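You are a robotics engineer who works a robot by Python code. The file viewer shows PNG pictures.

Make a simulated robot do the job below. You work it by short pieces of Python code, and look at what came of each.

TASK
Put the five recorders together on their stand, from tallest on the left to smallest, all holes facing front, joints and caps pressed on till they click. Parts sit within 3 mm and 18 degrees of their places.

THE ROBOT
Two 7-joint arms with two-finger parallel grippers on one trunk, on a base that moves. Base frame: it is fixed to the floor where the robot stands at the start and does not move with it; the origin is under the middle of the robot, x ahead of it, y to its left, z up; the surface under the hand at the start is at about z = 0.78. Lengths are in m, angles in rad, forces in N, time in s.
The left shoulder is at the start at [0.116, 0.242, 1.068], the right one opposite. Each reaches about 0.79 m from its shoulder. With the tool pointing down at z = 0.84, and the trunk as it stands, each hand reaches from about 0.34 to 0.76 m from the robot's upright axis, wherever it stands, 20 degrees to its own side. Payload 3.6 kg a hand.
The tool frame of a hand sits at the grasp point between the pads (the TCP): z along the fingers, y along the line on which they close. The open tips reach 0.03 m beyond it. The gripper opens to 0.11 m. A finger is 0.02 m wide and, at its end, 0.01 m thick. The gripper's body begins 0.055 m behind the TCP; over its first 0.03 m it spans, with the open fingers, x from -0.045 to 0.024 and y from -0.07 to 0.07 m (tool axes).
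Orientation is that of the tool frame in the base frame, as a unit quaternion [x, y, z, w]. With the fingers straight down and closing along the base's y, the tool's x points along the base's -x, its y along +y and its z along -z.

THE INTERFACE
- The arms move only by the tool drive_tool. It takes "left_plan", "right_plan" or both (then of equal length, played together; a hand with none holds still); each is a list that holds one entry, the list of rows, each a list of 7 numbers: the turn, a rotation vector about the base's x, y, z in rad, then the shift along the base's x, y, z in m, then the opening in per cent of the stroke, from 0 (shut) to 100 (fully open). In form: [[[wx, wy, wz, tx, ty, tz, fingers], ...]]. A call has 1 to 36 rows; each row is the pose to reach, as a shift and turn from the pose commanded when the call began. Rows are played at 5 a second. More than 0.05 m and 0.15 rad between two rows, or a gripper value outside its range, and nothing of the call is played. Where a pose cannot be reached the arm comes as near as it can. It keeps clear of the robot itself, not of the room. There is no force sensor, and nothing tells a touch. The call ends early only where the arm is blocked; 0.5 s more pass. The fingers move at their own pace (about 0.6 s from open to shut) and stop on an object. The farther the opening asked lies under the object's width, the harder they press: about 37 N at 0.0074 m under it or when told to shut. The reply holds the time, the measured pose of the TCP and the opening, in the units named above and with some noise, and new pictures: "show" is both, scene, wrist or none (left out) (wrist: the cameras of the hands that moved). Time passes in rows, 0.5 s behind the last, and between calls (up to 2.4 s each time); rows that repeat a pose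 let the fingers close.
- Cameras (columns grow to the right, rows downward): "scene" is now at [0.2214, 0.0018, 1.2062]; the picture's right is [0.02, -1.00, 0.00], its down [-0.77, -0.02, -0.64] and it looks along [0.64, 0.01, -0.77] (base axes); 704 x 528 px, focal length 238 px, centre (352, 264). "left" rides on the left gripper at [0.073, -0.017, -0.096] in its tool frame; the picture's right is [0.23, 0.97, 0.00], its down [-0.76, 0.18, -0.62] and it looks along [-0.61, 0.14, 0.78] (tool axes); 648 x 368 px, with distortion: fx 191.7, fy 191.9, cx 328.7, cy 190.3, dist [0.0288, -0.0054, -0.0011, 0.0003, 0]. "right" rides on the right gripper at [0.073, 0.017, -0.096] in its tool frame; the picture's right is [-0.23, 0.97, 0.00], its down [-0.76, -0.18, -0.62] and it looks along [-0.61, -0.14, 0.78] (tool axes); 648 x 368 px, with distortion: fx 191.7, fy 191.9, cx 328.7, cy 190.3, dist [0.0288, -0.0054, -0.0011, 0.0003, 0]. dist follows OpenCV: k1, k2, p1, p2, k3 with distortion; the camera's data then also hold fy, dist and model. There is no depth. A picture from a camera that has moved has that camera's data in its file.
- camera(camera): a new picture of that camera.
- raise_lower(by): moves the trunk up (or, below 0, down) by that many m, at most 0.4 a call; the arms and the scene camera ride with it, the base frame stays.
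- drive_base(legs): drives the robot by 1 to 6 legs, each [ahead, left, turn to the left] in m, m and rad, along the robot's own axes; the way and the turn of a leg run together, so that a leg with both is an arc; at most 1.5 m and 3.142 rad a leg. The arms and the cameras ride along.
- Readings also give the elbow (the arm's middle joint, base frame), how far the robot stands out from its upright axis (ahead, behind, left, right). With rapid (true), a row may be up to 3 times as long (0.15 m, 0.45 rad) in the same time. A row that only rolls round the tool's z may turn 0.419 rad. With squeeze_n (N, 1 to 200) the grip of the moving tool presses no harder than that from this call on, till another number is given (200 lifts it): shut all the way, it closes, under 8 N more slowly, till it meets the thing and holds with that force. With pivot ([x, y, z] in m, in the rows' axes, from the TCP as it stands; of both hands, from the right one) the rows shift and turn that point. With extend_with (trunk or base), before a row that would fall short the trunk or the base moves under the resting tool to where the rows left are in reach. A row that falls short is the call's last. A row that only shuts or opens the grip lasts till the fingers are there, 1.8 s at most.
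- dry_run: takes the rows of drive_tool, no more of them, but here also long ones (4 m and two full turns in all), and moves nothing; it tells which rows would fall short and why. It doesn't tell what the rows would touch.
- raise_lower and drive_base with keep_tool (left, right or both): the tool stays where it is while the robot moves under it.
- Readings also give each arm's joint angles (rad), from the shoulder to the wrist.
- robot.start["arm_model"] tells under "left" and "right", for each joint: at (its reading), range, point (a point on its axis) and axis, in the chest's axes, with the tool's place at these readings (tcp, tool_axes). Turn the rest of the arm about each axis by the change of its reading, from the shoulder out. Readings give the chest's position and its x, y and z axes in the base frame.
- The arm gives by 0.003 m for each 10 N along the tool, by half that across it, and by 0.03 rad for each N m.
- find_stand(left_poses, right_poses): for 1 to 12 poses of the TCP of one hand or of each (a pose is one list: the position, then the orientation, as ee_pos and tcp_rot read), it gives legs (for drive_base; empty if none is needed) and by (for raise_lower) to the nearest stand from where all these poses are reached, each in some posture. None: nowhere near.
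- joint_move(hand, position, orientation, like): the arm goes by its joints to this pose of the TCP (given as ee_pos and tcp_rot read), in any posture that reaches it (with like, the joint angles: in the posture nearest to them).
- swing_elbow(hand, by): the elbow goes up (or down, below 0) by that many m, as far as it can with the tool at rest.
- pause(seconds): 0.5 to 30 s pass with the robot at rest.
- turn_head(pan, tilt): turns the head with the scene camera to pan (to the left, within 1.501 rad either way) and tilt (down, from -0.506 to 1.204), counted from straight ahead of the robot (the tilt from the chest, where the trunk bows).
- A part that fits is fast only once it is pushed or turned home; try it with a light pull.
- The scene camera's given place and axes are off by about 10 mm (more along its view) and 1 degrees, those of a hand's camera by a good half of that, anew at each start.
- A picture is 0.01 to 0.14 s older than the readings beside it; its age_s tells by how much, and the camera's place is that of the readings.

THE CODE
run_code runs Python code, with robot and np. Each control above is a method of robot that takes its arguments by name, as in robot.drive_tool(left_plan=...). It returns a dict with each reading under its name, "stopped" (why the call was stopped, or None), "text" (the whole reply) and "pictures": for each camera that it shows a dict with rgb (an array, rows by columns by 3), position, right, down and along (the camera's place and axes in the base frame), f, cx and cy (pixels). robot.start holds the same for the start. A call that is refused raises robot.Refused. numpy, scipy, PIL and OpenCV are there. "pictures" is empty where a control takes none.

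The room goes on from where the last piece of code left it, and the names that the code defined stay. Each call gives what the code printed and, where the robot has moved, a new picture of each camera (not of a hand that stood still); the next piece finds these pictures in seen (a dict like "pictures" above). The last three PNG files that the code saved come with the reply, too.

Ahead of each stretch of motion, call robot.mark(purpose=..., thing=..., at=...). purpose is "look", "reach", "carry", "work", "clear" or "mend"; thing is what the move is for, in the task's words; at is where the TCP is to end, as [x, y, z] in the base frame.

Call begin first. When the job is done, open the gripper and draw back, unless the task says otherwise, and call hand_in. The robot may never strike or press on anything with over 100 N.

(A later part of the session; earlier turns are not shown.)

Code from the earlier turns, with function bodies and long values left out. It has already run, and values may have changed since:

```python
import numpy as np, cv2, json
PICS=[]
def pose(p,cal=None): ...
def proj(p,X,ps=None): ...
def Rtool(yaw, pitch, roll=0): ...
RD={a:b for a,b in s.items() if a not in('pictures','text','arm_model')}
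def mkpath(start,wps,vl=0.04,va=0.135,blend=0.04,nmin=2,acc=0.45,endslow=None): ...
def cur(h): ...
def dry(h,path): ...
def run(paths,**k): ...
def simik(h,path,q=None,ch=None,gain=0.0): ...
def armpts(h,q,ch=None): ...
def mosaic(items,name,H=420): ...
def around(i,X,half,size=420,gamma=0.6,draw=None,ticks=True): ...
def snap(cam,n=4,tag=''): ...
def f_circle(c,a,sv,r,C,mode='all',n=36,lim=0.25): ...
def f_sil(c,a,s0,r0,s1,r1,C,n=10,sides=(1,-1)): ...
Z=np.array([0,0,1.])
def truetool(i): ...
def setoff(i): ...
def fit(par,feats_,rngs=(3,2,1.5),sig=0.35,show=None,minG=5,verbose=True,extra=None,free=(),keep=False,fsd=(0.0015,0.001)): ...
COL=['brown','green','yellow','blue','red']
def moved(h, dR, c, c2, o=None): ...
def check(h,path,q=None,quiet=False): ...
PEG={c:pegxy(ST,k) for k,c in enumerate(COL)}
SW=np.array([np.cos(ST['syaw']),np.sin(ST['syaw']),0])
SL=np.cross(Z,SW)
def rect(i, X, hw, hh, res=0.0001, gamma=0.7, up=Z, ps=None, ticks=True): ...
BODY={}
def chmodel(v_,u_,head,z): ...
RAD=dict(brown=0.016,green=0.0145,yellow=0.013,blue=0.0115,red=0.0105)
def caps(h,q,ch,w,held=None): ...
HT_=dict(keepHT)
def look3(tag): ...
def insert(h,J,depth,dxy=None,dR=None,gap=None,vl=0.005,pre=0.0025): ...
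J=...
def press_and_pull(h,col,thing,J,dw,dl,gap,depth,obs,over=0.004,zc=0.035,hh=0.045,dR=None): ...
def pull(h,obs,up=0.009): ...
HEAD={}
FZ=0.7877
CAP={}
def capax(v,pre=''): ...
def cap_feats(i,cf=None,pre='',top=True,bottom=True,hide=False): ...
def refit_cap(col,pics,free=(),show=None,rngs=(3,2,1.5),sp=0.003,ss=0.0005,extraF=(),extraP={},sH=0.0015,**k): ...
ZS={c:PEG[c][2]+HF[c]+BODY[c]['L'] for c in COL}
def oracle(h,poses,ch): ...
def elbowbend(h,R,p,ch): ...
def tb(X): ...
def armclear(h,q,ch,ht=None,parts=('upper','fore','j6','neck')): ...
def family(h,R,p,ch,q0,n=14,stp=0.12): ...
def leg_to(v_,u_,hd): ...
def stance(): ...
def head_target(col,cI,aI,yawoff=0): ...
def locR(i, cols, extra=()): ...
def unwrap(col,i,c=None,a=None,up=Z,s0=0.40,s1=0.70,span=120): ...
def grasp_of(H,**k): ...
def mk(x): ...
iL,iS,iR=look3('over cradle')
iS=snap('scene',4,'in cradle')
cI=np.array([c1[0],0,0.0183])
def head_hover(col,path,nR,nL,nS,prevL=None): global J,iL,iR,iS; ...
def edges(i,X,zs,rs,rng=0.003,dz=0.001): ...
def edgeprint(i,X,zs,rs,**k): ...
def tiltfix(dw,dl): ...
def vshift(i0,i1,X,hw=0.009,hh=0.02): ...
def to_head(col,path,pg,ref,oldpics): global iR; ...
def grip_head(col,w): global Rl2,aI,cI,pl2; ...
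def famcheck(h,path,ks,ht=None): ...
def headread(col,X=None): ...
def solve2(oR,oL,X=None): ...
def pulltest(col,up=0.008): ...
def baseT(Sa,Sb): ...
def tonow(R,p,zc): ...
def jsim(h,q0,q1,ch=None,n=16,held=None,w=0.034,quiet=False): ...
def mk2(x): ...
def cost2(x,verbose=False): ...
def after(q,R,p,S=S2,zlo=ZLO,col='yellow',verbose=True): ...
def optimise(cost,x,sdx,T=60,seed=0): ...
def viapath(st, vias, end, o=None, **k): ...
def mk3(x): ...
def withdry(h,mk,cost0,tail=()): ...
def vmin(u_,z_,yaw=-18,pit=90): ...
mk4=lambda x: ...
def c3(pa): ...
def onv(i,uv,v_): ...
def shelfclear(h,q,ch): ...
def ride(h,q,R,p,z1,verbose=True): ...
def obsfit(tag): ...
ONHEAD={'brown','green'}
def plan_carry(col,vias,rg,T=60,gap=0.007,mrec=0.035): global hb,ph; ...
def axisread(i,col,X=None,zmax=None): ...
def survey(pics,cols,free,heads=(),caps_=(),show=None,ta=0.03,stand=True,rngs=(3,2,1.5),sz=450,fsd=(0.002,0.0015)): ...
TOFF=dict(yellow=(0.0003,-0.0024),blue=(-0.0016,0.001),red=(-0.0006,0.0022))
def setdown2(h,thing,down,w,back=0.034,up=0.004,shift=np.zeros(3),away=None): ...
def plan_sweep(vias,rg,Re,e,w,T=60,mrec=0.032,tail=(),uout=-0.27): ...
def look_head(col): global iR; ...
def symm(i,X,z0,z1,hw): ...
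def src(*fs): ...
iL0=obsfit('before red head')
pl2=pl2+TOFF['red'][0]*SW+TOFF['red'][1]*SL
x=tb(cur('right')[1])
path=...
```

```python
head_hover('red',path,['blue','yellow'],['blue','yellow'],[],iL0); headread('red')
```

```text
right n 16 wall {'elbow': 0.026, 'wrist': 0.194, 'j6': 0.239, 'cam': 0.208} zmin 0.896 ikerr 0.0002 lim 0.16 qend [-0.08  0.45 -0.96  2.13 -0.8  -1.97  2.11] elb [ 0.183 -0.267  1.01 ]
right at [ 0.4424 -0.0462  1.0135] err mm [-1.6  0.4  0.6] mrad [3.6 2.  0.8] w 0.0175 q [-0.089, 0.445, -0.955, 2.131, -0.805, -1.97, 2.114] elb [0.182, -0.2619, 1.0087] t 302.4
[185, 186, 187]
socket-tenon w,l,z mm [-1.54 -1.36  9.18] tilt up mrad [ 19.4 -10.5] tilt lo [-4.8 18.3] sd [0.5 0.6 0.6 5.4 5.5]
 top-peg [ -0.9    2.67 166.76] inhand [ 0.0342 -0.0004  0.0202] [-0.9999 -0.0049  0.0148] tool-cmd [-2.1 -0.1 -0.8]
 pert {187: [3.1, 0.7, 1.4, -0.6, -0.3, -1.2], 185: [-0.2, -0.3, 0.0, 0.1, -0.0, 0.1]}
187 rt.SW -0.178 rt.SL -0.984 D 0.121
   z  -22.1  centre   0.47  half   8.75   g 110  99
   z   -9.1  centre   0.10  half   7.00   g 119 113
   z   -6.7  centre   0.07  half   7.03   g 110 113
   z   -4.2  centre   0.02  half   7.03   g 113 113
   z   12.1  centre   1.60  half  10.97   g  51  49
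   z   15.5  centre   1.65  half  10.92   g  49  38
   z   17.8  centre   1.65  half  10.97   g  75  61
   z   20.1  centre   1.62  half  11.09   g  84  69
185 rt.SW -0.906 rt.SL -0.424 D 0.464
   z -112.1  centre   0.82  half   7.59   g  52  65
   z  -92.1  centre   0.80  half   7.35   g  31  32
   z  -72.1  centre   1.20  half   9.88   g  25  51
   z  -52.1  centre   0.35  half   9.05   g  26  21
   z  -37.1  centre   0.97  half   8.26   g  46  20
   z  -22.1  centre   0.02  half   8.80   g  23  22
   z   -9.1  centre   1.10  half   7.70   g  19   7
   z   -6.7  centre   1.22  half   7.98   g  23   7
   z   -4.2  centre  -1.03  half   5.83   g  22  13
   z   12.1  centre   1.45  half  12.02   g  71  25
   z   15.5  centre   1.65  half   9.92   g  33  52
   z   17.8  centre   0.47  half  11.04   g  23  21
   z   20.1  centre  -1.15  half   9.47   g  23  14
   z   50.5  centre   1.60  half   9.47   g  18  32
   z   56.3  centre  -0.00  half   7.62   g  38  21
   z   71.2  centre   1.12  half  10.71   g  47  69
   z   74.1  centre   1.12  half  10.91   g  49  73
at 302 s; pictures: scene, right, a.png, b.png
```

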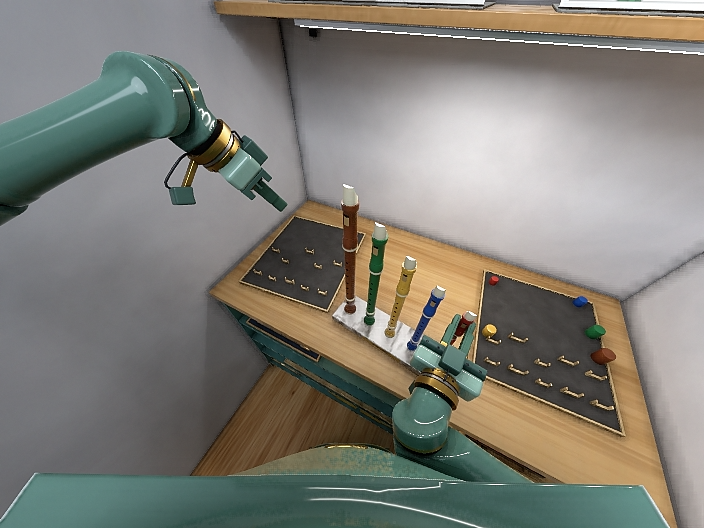

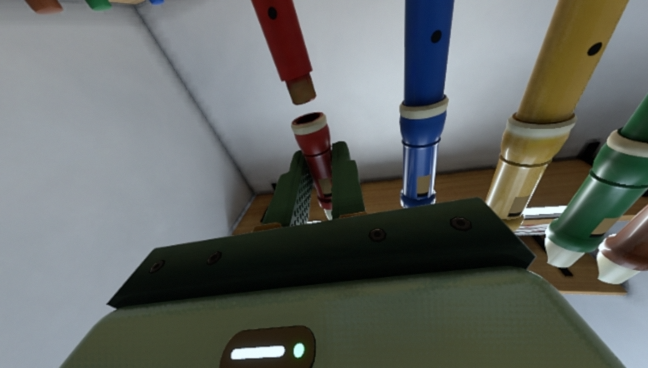

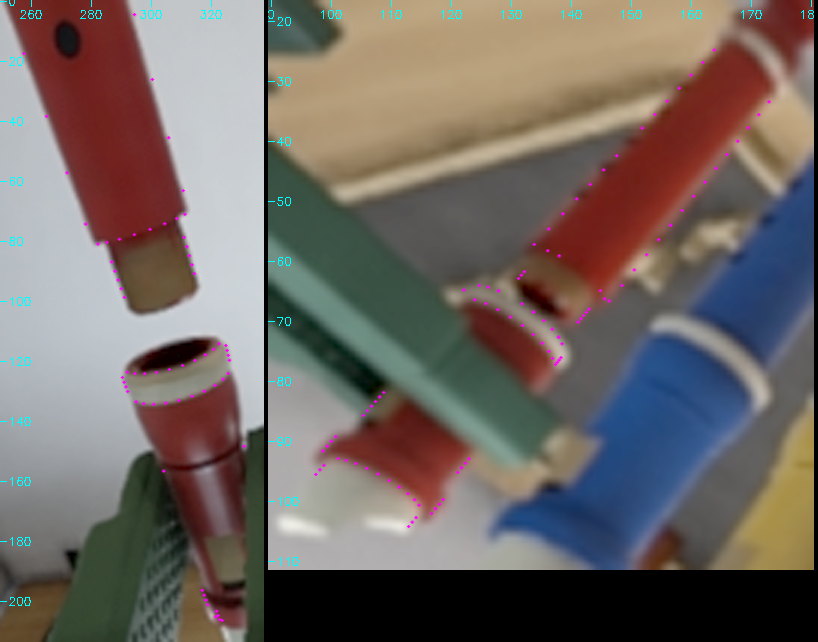

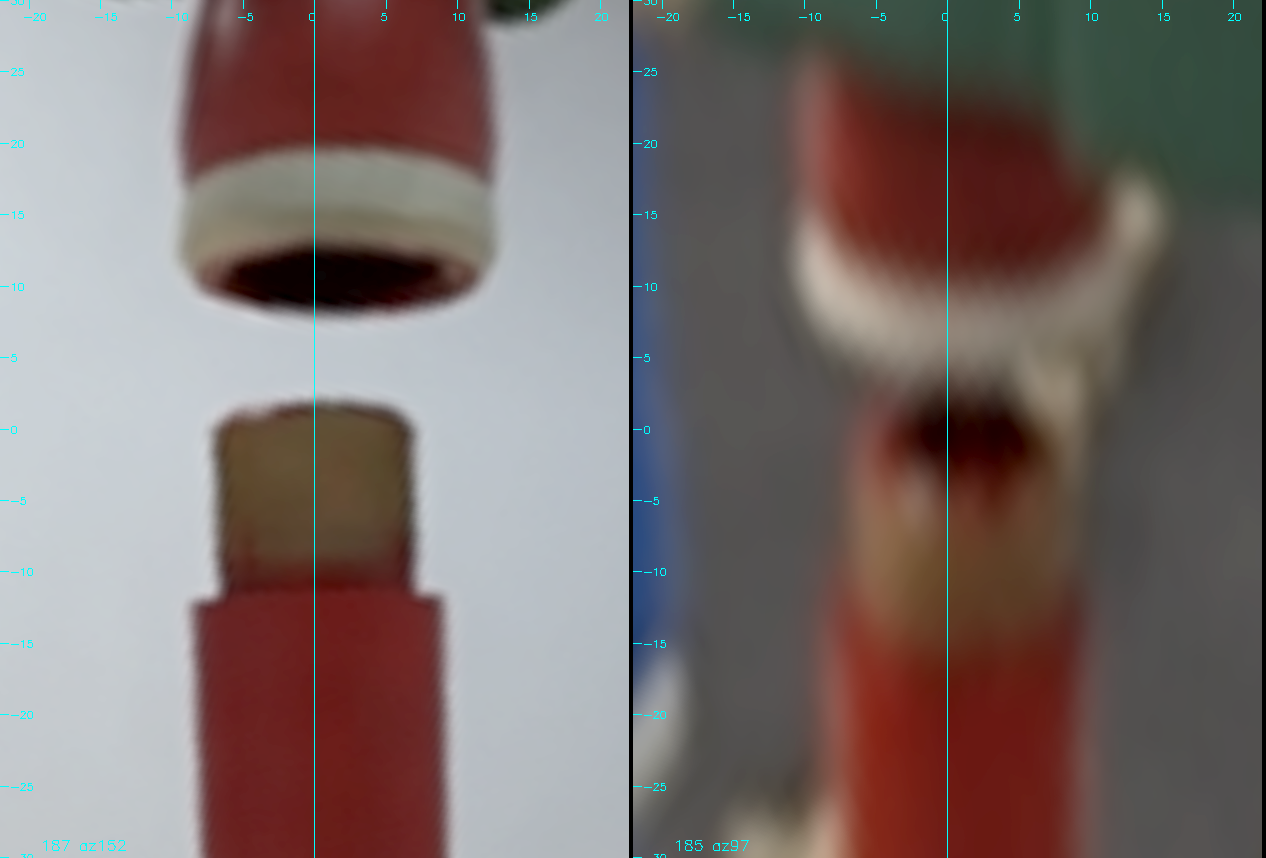

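```python
X=J['T']
print('body',symm(iL,X,-0.05,-0.018,0.0105),symm(iL,X,-0.035,-0.018,0.0105),'ring',symm(iL,X,0.003,0.014,0.008),symm(iL,X,0.006,0.016,0.009),'collar',symm(iL,X,0.064,0.078,0.012))
edgeprint(iL,X,[-0.06,-0.045,-0.03,-0.02,-0.016,0.011,0.013,0.015,0.018,0.022,0.07,0.073,0.076],[.0085,.0086,.0088,.0089,.009,.0109,.0109,.0109,.0109,.0105,.0106,.0106,.0106],rng=0.0018)
mosaic([rect(iL,X+Z*0.02,0.022,0.075,0.00014),rect(iS,X+Z*0.02,0.022,0.075,0.00014),rect(iL0,X+Z*0.02,0.022,0.075,0.00014)],'b.png')
```

```text
body (np.float64(-0.1), np.float64(0.46)) (np.float64(4.1), np.float64(0.15)) ring (np.float64(1.5), np.float64(0.77)) (np.float64(1.5), np.float64(0.94)) collar (np.float64(1.0), np.float64(0.93))
185 rt.SW -0.906 rt.SL -0.424 D 0.464
   z  -60.0  centre  -0.12  half   8.53   g  28  18
   z  -45.0  centre   0.18  half   8.32   g  19  20
   z  -30.0  centre   0.78  half   8.02   g  62  21
   z  -20.0  centre   0.08  half   8.82   g  23  21
   z  -16.0  centre   0.23  half   9.07   g  19  20
   z   11.0  centre   1.13  half  11.53   g  75  23
   z   13.0  centre   0.28  half  10.82   g  62  37
   z   15.0  centre   0.45  half  11.15   g  37  53
   z   18.0  centre   0.50  half  11.05   g  23  17
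   z   22.0  centre  -1.00  half   9.70   g  21   9
   z   70.0  centre   1.13  half  10.57   g  46  62
   z   73.0  centre   1.13  half  10.83   g  48  74
   z   76.0  centre   1.05  half  11.10   g  46  65
at 302 s; pictures: b.png
```

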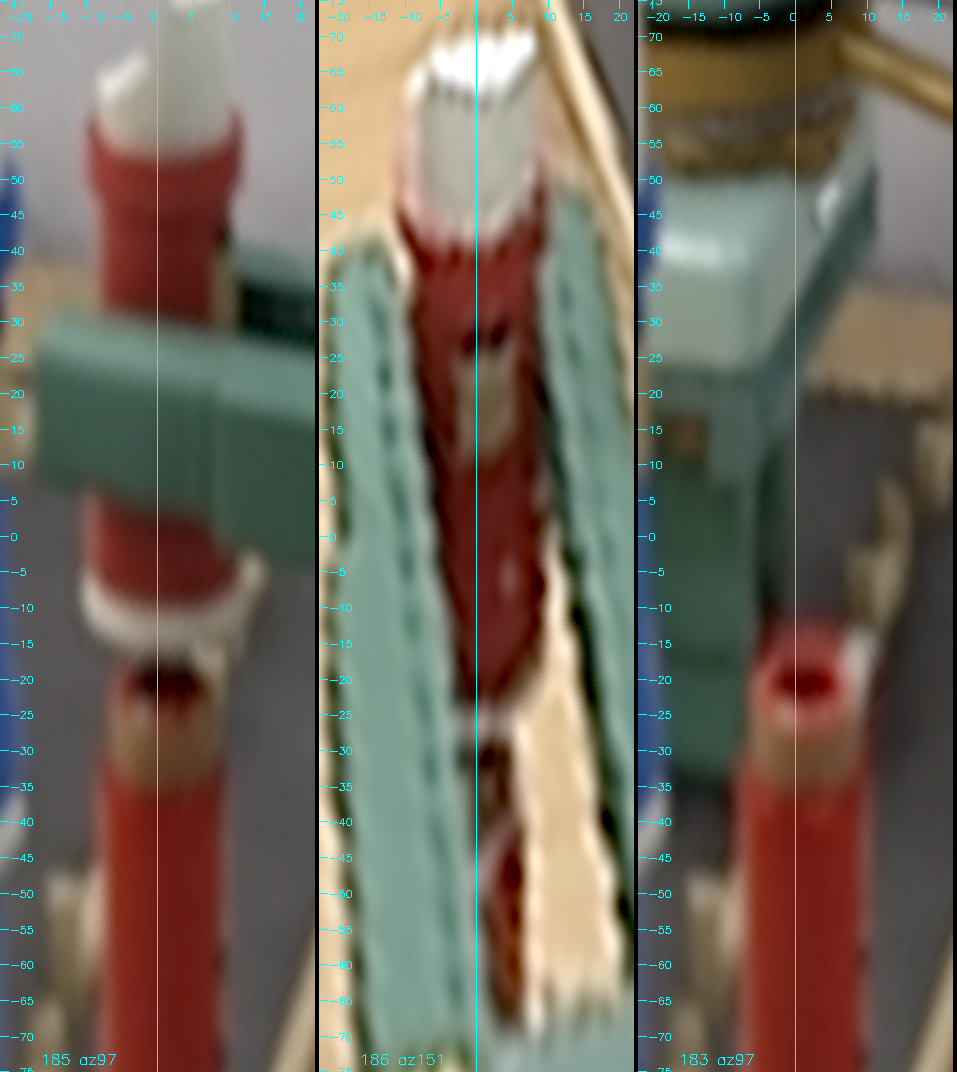

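```python
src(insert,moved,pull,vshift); print(solve2(1.6,0.15)); print(J)
```

```text
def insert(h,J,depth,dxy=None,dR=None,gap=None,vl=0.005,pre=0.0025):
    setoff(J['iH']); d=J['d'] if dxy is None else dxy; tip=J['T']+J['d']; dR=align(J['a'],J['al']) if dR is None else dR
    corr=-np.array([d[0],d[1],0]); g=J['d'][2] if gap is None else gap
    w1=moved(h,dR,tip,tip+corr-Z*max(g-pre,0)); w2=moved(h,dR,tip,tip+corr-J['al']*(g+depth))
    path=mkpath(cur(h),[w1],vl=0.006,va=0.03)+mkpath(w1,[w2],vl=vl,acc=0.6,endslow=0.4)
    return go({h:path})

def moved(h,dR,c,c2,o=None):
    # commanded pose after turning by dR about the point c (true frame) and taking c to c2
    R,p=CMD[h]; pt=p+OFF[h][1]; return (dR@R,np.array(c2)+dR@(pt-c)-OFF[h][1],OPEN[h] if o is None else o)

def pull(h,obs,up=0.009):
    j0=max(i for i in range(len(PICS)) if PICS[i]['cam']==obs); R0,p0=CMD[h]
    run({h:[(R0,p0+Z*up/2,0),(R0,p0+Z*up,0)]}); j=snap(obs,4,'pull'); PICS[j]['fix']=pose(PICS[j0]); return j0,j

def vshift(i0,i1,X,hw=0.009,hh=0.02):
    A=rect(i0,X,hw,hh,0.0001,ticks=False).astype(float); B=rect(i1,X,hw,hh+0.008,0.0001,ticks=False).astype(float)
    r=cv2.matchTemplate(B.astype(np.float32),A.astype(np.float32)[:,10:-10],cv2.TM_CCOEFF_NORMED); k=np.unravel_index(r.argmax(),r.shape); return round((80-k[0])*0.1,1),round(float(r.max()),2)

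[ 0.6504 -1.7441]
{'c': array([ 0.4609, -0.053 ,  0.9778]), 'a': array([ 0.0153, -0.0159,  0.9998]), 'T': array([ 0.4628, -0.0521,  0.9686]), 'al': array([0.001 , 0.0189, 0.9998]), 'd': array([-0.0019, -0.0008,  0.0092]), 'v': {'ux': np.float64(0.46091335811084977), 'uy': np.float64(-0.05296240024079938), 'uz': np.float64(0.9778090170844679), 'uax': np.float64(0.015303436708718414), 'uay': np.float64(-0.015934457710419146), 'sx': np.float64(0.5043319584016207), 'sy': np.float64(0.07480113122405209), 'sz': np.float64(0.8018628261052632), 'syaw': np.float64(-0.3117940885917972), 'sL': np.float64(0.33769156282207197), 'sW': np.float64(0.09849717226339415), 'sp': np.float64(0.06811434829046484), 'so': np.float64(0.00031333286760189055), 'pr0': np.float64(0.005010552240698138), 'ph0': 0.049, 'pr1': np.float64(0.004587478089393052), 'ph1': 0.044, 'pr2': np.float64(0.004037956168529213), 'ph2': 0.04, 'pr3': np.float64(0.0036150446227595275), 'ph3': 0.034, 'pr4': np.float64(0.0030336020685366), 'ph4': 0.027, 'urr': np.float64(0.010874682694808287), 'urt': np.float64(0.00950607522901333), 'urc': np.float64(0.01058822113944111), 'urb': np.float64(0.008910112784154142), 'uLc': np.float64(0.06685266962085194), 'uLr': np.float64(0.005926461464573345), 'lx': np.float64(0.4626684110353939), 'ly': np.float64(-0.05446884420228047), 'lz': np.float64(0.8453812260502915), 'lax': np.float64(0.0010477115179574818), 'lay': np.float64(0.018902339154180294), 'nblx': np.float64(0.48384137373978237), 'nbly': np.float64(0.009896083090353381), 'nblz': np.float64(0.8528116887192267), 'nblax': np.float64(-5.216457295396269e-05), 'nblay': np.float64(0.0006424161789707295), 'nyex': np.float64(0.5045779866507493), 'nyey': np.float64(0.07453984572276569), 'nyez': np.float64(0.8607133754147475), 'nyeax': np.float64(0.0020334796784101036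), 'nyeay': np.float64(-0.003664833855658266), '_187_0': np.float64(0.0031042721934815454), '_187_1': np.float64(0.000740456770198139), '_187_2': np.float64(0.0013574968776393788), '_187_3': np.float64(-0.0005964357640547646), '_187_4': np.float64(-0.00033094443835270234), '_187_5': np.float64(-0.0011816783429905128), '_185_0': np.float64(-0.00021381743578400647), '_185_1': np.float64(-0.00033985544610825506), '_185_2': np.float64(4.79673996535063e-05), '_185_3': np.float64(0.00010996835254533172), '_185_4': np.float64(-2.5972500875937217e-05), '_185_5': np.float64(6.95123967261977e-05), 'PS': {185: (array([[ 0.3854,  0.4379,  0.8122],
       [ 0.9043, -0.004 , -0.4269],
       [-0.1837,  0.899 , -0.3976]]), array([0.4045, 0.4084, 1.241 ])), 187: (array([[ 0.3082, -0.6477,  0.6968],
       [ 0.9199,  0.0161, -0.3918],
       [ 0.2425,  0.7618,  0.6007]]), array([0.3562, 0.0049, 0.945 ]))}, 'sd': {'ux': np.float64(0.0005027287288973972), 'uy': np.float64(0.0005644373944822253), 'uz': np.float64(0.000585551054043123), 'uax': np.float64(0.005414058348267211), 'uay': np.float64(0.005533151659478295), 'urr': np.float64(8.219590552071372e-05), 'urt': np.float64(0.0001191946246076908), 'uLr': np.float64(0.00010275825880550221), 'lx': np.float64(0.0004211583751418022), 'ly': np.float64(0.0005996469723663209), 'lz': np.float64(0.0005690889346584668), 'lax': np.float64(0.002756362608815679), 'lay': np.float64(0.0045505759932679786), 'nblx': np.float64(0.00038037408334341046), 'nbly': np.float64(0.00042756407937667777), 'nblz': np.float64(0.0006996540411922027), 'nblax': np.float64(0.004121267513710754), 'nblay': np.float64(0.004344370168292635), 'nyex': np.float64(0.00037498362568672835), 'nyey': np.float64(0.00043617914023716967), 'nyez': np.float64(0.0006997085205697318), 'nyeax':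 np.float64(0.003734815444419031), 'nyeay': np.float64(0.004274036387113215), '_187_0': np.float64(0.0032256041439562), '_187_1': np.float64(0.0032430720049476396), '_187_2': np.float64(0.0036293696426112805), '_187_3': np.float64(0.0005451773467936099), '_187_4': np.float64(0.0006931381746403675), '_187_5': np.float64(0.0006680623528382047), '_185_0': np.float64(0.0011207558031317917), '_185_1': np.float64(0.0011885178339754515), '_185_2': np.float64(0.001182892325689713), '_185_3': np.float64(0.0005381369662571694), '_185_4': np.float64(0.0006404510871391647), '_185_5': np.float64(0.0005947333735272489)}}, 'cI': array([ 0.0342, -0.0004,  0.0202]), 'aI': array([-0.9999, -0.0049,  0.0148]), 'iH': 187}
at 302 s; pictures: none, as the robot has not moved
```

```python
J['al']=Z.copy(); J['d']=np.array([0,0,0.0095])
press_and_pull('right','red','red head joint',J,0.0003,-0.0016,0.0095,0.0122,'left',hh=0.04,dR=tiltfix(0.005,0.005))
```

```text
off right [-2.1 -0.1 -0.8] [6.7 2.7 2.1]
right n 10 wall {'elbow': 0.179, 'wrist': 0.477, 'j6': 0.445, 'cam': 0.485} zmin 0.872 ikerr 0.0000 lim 0.38 qend [-0.09  0.43 -0.95  2.04 -0.83 -1.95  2.19] elb [ 0.179 -0.263  1.009]
right at [ 0.4423 -0.0456  0.9909] err mm [-1.7 -0.6  3.8] mrad [-1.  -9.1 -1.9] w 0.0175 q [-0.098, 0.431, -0.948, 2.04, -0.841, -1.944, 2.187] elb [0.1761, -0.2637, 1.0089] t 304.5
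at 305 s; pictures: scene, right, b.png
```

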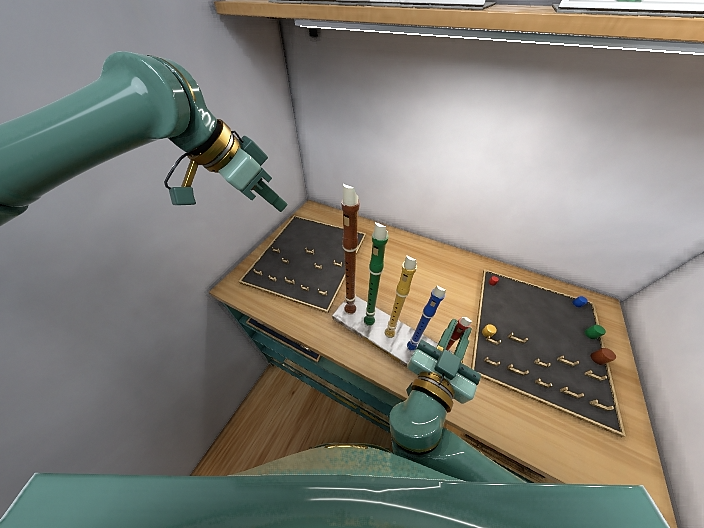

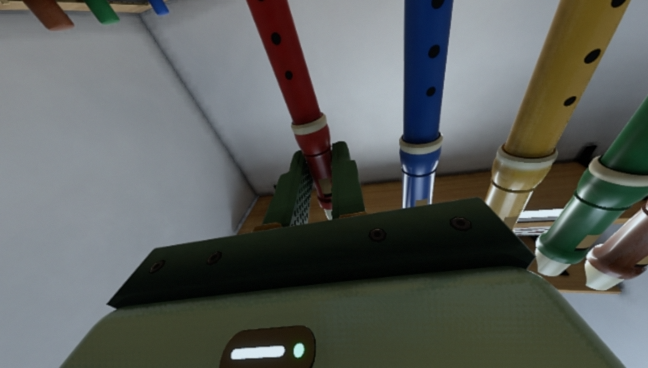

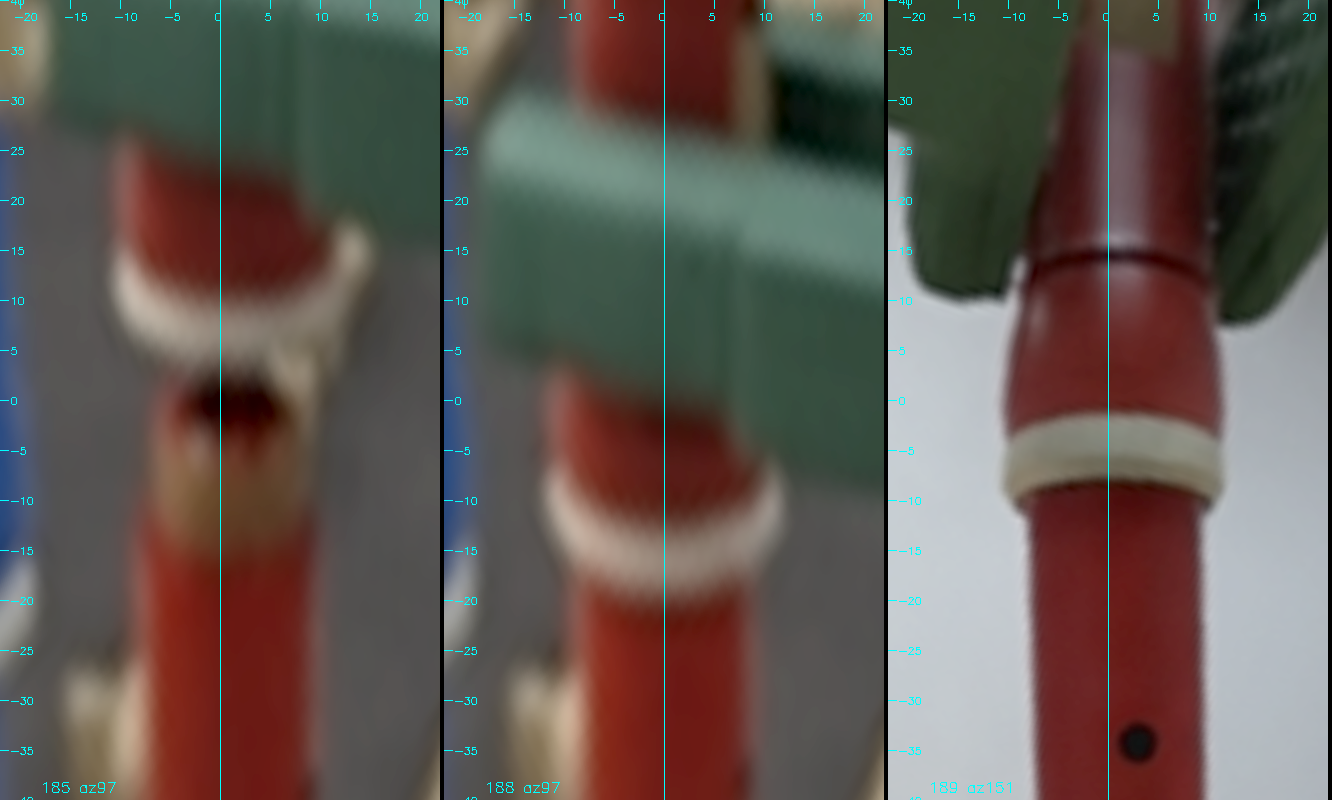

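```python
pulltest('red',0.0075)
```

```text
right at [ 0.4436 -0.0454  0.9943] err mm [-0.3 -0.3 -0.3] mrad [1.8 2.4 1. ] w 0.0175 q [-0.101, 0.433, -0.946, 2.065, -0.833, -1.944, 2.166] elb [0.1767, -0.2651, 1.0087] t 305.3
body rise (np.float64(3.4), 0.98) head rise (np.float64(3.9), 0.99)
at 305 s; pictures: scene, right, b.png
```

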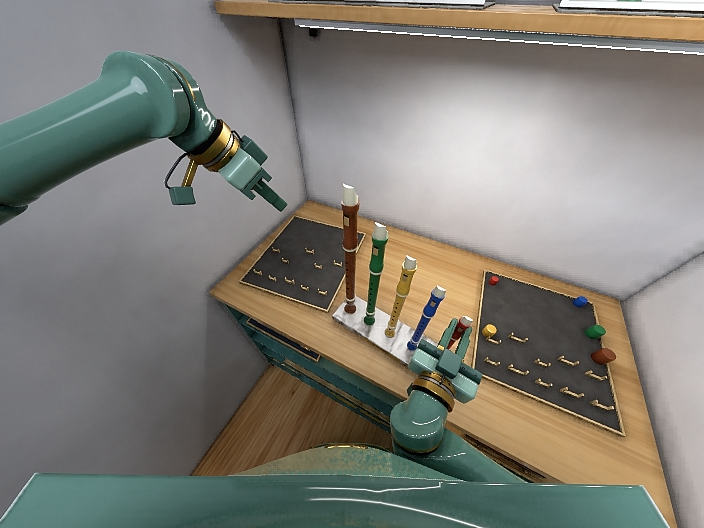

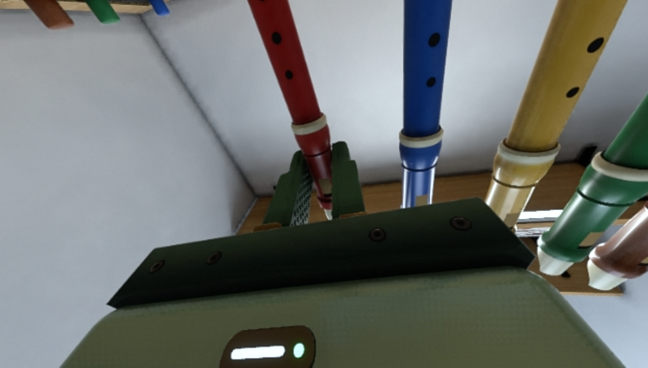

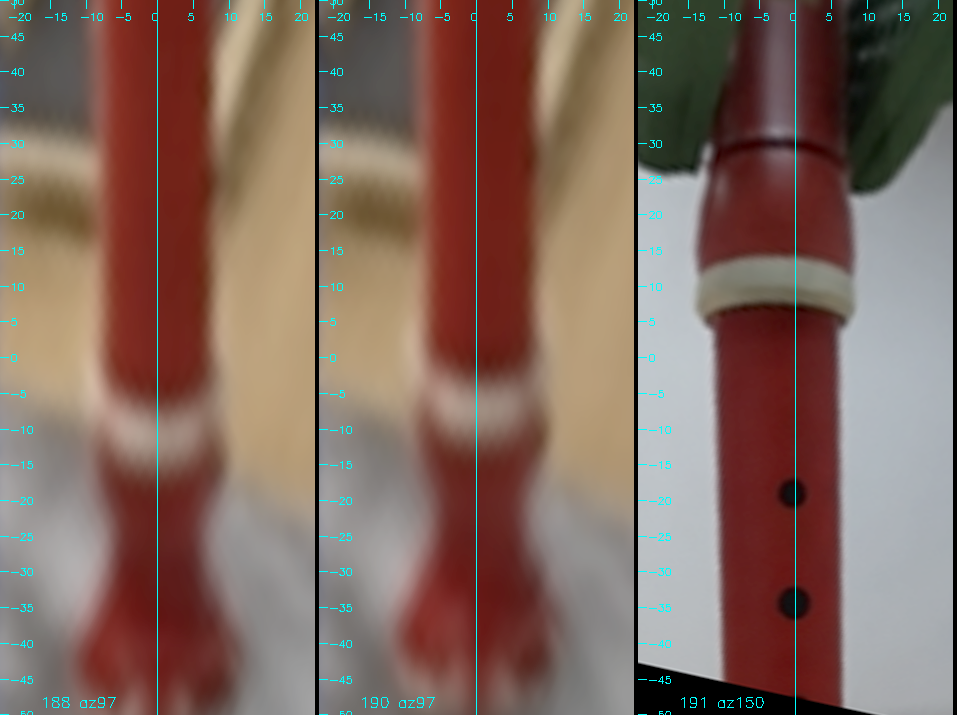

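```python
setdown2('right','red head joint',0.0045,0.033,0.031,0.005,-SL*0.0007)
HT_['red']=HEAD['red']['L']+ZS['red']-PEG['red'][2] if HT_['blue']<0.5 else HEAD['red']['L']+ZS['red']
print(HT_,RAD,ONHEAD,ZS,PEG['red'])
```

```text
right n 6 wall {'elbow': 0.181, 'wrist': 0.478, 'j6': 0.445, 'cam': 0.486} zmin 0.875 ikerr 0.0001 lim 0.44 qend [-0.15  0.4  -0.99  2.07 -0.89 -1.99  2.18] elb [ 0.159 -0.258  1.007]
right at [ 0.4126 -0.0368  0.9961] err mm [-1.6 -0.5  1.1] mrad [1.7 2.5 1.2] w 0.0331 q [-0.145, 0.405, -1.0, 2.072, -0.881, -2.002, 2.189] elb [0.1599, -0.2606, 1.0087] t 307.3
{'brown': np.float64(0.4230247648843164), 'green': np.float64(0.3736468778888371), 'yellow': np.float64(0.33094792009496565), 'blue': np.float64(0.28474598113977834), 'red': np.float64(0.2436347635678009)} {'brown': 0.017, 'green': 0.0155, 'yellow': 0.014, 'blue': 0.0125, 'red': 0.0105} {'yellow', 'brown', 'green', 'blue'} {'brown': np.float64(1.0698875909895795), 'green': np.float64(1.0385097039941003), 'yellow': np.float64(1.0118107462002288), 'blue': np.float64(0.9816088072450415), 'red': np.float64(0.9564975896730641)} [ 0.4628 -0.055   0.8019]
at 307 s; pictures: scene, right
```

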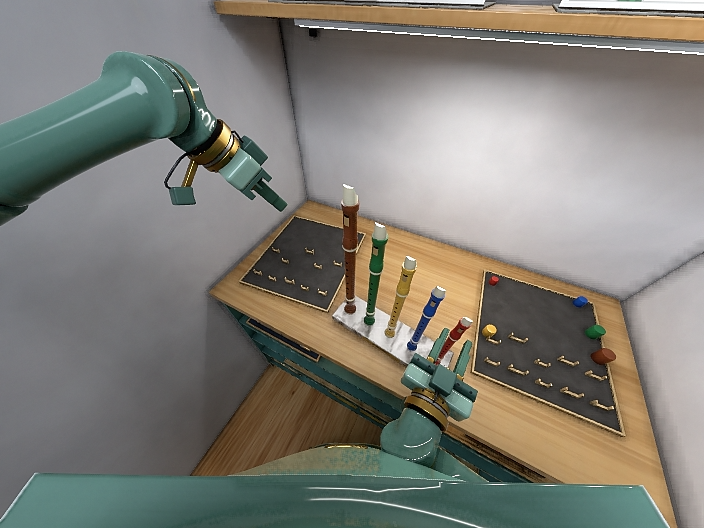

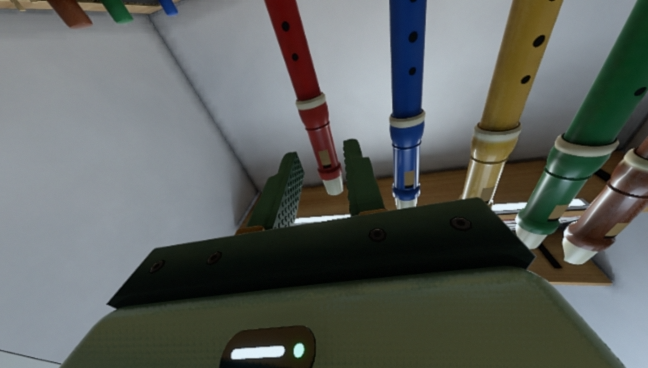

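```python
ONHEAD.add('red'); RAD['red']=0.011
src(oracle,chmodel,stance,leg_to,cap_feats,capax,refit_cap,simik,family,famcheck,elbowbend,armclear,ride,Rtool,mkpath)
for c in COL: print(c,{k:round(float(v),4) for k,v in CAP[c].items() if not isinstance(v,dict)},tb(np.array([CAP[c]['x'],CAP[c]['y'],0.8])))
```

```text
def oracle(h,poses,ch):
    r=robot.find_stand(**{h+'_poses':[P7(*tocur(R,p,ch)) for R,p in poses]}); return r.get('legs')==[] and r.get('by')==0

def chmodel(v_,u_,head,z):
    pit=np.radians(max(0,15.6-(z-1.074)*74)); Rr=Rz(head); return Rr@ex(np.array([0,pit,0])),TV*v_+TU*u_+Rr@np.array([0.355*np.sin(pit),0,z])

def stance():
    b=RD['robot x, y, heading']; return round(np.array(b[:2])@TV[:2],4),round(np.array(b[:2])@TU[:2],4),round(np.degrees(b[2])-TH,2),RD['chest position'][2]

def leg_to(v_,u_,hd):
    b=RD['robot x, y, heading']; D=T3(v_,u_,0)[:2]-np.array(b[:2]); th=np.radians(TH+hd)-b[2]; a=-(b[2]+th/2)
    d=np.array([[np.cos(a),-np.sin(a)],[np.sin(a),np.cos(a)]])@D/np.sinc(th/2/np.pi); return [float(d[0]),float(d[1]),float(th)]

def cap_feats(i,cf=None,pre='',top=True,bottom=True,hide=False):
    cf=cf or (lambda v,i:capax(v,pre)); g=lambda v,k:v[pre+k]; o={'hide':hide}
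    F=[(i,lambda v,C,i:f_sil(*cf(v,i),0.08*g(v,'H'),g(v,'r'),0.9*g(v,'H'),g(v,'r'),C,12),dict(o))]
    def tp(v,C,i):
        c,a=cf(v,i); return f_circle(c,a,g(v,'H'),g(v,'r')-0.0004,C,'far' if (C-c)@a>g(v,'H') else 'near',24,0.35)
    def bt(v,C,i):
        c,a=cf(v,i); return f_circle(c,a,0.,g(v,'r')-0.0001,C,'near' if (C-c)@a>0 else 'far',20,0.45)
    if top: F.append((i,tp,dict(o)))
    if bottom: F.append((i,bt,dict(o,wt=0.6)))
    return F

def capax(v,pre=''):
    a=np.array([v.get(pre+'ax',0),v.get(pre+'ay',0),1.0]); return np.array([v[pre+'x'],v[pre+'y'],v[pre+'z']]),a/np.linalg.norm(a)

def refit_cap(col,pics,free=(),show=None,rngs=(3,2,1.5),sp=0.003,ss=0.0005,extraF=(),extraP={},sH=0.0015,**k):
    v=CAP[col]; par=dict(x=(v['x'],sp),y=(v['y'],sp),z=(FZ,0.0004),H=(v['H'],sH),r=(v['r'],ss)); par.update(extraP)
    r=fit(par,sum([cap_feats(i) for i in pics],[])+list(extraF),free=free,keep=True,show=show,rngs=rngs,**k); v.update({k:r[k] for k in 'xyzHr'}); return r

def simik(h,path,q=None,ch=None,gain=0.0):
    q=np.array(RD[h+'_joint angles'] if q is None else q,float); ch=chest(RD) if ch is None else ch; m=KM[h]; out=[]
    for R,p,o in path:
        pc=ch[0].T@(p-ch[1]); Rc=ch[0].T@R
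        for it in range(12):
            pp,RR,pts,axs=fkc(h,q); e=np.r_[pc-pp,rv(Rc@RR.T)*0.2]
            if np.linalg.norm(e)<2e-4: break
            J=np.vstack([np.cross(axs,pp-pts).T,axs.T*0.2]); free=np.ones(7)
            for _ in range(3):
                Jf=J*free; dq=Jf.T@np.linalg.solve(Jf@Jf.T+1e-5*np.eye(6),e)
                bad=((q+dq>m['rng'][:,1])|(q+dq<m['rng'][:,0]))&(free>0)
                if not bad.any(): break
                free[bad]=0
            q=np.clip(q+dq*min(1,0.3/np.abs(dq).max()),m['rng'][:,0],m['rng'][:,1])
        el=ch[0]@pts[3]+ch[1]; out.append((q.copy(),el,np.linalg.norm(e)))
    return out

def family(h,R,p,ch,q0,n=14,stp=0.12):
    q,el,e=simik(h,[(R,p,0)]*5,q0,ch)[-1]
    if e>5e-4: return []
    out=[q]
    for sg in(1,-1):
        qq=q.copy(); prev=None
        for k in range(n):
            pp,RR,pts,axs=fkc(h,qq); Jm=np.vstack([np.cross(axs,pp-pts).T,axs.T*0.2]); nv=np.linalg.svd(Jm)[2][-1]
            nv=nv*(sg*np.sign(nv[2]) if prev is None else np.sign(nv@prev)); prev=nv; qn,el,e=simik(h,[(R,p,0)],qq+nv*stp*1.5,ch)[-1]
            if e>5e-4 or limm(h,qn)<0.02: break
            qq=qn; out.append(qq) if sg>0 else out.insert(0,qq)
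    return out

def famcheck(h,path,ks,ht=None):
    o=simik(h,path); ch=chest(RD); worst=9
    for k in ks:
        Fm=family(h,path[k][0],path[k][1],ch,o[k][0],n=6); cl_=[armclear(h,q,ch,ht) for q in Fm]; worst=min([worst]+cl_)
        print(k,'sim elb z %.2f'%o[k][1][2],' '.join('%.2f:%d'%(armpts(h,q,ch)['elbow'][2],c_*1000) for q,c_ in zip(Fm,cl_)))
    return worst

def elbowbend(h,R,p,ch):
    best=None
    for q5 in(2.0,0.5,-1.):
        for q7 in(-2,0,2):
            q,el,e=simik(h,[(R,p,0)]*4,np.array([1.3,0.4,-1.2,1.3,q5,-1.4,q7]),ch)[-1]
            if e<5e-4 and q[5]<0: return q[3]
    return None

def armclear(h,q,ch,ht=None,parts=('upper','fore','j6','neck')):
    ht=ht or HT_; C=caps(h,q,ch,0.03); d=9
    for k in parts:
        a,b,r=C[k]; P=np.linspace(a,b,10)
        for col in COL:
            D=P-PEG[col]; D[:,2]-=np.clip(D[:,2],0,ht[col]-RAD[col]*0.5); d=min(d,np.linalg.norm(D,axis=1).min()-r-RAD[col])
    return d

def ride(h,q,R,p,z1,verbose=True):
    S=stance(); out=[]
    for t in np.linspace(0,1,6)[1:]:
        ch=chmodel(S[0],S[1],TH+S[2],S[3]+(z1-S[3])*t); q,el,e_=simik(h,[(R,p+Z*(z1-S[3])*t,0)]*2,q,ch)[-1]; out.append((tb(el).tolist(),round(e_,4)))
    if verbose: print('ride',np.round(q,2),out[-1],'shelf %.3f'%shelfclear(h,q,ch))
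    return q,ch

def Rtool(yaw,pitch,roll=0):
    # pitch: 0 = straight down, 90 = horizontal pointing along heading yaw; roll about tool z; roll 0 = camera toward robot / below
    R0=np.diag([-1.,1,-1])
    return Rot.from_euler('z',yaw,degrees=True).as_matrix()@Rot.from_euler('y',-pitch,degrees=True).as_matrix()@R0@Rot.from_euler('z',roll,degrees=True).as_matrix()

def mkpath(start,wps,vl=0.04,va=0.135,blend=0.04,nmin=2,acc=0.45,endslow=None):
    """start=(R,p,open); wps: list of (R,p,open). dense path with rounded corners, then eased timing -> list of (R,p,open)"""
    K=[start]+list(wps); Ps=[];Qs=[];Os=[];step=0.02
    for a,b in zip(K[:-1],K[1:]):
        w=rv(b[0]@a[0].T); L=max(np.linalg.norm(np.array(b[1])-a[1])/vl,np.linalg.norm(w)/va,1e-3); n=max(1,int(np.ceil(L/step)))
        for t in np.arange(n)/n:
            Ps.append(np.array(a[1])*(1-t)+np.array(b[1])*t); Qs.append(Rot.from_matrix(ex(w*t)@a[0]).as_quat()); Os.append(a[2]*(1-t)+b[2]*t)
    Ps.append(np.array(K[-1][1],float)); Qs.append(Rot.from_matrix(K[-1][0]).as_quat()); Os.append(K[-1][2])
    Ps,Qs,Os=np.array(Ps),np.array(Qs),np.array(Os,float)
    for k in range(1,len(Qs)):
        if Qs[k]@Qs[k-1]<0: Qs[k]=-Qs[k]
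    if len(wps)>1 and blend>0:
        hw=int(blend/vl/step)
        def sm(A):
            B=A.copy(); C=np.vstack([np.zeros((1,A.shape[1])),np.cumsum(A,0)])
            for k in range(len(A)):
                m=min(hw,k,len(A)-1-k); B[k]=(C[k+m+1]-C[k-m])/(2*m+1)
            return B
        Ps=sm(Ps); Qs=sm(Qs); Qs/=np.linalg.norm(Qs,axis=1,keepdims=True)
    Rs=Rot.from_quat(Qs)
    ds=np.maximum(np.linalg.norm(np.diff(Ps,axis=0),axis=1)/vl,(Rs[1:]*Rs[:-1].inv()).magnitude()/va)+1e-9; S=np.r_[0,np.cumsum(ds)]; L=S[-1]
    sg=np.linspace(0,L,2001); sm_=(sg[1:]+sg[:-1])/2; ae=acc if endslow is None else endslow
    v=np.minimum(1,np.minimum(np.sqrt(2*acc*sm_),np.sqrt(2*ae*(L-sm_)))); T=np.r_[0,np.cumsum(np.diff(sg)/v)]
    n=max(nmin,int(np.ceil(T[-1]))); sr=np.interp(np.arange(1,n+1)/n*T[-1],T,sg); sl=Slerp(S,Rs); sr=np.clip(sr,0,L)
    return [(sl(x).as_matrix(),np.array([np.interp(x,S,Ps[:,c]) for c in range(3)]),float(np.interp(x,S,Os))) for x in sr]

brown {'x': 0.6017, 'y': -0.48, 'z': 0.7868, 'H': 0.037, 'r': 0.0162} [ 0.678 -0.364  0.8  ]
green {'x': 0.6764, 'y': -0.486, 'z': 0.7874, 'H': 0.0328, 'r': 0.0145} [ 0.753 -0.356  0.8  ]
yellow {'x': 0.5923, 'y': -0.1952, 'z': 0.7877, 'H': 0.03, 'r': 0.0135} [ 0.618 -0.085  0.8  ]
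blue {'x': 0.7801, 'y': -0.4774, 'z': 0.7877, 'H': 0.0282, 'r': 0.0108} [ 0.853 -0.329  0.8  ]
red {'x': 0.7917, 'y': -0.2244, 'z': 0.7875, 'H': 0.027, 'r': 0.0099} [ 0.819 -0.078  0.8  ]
at 307 s; pictures: none, as the robot has not moved
```

```python
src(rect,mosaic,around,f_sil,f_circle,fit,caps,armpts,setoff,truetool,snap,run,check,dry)
ims=[]
for c in COL:
    X=np.array([CAP[c]['x'],CAP[c]['y'],FZ+0.015]); cand=[]
    for i,P in enumerate(PICS):
        if P['cam']!='right' or i<112: continue
        Rc,C=pose(P); u=proj(P,X) if True else None
        u=np.ravel(u); d=np.linalg.norm(X-C)
        if (X-C)@Rc[:,2]>0 and 15<u[0]<633 and 12<u[1]<200+(u[0]>500)*30: cand.append((round(d,3),i))
    cand.sort(); print(c,cand[:8])
```

```text
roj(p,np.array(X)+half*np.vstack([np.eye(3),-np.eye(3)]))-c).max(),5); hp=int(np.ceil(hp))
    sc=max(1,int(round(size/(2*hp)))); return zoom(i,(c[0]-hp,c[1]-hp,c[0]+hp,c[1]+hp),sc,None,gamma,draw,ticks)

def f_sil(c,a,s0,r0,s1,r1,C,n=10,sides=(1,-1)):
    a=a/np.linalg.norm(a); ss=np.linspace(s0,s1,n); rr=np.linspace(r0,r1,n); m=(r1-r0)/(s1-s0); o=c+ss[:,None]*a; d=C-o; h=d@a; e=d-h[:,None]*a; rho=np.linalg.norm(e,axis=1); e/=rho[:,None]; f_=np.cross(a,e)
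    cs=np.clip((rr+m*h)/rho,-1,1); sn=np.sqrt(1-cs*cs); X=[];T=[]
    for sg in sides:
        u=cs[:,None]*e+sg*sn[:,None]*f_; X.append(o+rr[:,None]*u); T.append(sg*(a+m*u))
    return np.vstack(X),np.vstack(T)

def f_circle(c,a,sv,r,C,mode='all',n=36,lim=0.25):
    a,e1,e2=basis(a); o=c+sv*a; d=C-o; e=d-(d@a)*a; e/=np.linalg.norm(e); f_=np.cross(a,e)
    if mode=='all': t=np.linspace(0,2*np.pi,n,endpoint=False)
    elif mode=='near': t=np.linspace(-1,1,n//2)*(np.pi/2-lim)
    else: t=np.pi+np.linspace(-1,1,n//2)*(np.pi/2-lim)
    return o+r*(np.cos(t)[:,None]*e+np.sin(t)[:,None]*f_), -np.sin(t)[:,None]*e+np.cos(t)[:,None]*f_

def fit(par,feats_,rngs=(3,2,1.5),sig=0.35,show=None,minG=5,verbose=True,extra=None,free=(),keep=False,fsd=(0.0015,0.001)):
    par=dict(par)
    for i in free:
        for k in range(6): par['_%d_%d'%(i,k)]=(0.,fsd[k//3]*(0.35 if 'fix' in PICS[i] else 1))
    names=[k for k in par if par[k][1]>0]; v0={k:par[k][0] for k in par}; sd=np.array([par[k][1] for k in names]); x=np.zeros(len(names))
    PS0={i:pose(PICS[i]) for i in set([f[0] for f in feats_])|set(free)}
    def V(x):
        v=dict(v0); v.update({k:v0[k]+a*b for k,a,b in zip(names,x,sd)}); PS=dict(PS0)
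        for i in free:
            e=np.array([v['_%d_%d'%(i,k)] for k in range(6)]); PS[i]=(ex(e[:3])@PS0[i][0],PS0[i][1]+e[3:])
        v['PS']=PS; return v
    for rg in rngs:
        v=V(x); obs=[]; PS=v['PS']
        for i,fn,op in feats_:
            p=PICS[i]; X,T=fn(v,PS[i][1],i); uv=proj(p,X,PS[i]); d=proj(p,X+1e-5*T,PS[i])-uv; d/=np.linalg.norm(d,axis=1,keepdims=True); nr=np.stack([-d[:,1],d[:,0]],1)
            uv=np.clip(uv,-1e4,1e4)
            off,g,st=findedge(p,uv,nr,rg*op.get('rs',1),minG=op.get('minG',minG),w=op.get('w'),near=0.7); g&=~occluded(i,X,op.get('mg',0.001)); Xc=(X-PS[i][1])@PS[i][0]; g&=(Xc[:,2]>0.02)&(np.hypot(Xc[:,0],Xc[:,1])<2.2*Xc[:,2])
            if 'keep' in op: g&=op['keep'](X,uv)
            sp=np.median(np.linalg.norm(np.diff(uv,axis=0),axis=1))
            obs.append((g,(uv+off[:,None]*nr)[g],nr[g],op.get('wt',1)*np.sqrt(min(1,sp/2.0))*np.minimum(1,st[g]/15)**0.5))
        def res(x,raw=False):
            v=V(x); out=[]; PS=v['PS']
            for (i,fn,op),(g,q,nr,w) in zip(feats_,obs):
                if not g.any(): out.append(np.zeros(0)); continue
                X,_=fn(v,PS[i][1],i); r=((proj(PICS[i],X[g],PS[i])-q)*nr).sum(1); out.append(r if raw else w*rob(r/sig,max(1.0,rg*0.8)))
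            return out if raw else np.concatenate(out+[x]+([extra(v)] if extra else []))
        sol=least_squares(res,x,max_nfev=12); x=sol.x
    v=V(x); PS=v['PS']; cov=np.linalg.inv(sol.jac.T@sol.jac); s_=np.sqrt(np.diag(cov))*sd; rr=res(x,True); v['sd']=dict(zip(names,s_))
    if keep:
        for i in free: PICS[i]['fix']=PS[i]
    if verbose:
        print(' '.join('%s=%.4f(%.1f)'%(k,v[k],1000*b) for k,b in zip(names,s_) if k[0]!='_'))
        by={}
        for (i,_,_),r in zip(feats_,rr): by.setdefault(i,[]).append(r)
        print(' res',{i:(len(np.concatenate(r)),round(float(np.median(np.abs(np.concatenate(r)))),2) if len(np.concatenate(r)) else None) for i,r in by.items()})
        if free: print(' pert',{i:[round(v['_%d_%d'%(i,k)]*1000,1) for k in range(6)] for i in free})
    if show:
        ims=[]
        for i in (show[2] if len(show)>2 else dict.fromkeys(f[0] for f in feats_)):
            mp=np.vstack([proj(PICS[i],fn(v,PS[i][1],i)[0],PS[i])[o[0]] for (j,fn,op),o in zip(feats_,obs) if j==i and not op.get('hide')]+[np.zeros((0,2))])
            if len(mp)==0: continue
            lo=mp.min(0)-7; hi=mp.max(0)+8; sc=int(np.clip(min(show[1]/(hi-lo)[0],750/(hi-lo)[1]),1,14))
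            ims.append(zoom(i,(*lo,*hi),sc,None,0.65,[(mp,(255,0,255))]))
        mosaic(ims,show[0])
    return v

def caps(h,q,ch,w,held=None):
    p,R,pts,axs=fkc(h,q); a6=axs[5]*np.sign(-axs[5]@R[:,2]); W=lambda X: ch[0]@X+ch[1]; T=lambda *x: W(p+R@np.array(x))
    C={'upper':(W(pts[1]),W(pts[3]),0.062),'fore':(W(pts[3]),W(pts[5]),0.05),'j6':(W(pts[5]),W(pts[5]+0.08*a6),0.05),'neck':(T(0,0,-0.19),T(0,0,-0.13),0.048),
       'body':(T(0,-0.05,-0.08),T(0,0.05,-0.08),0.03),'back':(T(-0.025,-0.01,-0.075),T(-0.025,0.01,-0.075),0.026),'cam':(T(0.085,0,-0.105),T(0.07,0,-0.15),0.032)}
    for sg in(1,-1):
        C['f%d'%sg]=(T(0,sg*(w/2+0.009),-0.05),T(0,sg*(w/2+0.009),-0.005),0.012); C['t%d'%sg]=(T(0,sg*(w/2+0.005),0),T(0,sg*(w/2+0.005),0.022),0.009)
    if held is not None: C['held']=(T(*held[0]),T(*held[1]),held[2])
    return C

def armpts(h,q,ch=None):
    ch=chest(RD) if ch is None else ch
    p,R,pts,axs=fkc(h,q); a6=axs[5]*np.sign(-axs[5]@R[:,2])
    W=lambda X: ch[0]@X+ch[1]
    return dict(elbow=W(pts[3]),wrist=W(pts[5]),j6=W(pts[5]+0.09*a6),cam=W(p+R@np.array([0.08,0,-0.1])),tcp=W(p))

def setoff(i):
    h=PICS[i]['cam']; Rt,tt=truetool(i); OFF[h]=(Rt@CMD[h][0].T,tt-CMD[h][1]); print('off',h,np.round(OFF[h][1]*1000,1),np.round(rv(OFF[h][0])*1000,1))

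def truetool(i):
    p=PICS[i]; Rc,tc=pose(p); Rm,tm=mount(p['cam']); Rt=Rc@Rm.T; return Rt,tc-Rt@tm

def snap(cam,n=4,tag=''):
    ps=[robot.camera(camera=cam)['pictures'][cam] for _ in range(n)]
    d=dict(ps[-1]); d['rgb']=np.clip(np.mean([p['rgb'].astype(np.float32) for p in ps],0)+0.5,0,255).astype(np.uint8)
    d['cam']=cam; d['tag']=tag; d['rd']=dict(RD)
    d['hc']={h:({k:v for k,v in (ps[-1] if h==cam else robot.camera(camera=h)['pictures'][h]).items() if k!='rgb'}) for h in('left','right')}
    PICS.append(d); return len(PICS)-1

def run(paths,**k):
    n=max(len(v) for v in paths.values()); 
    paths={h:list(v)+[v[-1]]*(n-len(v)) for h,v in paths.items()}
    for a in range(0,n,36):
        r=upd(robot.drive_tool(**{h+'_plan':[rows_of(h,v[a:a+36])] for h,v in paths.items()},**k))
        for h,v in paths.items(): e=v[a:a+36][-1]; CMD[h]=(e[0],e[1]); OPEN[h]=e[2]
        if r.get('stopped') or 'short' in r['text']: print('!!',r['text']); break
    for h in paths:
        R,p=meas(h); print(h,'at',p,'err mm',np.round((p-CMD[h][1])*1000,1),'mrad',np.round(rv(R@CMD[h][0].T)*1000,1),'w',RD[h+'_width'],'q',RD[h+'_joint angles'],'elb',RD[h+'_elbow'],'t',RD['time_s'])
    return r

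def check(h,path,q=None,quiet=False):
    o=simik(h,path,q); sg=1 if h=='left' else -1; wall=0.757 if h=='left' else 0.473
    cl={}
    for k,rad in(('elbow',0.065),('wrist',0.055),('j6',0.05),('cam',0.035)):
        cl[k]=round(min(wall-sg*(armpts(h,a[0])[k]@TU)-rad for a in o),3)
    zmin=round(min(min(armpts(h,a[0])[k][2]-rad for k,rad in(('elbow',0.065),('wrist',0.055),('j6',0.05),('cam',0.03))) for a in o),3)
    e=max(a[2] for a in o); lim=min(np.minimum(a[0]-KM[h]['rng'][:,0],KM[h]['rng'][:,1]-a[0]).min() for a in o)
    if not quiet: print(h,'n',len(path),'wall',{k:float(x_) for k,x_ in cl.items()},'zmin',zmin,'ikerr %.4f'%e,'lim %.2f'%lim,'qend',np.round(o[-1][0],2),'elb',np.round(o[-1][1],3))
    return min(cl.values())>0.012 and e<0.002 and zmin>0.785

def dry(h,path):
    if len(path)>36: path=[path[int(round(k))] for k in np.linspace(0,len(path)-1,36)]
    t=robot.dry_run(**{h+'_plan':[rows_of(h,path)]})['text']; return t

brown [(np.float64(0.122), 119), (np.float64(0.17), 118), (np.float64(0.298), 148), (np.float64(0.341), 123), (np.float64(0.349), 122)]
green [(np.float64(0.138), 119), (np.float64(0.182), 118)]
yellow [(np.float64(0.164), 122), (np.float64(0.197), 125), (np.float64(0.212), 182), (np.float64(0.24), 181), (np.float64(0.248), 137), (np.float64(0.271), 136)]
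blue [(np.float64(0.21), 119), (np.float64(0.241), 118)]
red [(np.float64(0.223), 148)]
at 307 s; pictures: none, as the robot has not moved
```

```python
cx=lambda c,h=0.015: np.array([CAP[c]['x'],CAP[c]['y'],FZ+h])
mosaic([rect(i,cx(c),0.022,0.032,0.00016) for c,i in (('brown',119),('brown',118),('green',118),('yellow',182),('yellow',122))],'a.png')
mosaic([rect(i,cx(c),0.022,0.032,0.00016) for c,i in (('blue',119),('blue',118),('red',148),('yellow',181),('brown',148))],'b.png')
# beaks seen from left camera & scene
iL,iS,iR=look3('all heads on')
mosaic([rect(iL,PEG[c]*[1,1,0]+Z*(ZS[c]+HEAD[c]['Lc']+0.012),0.022,0.035,0.00016) for c in COL],'c.png')
```

```text
[192, 193, 194]
at 307 s; pictures: a.png, b.png, c.png
```

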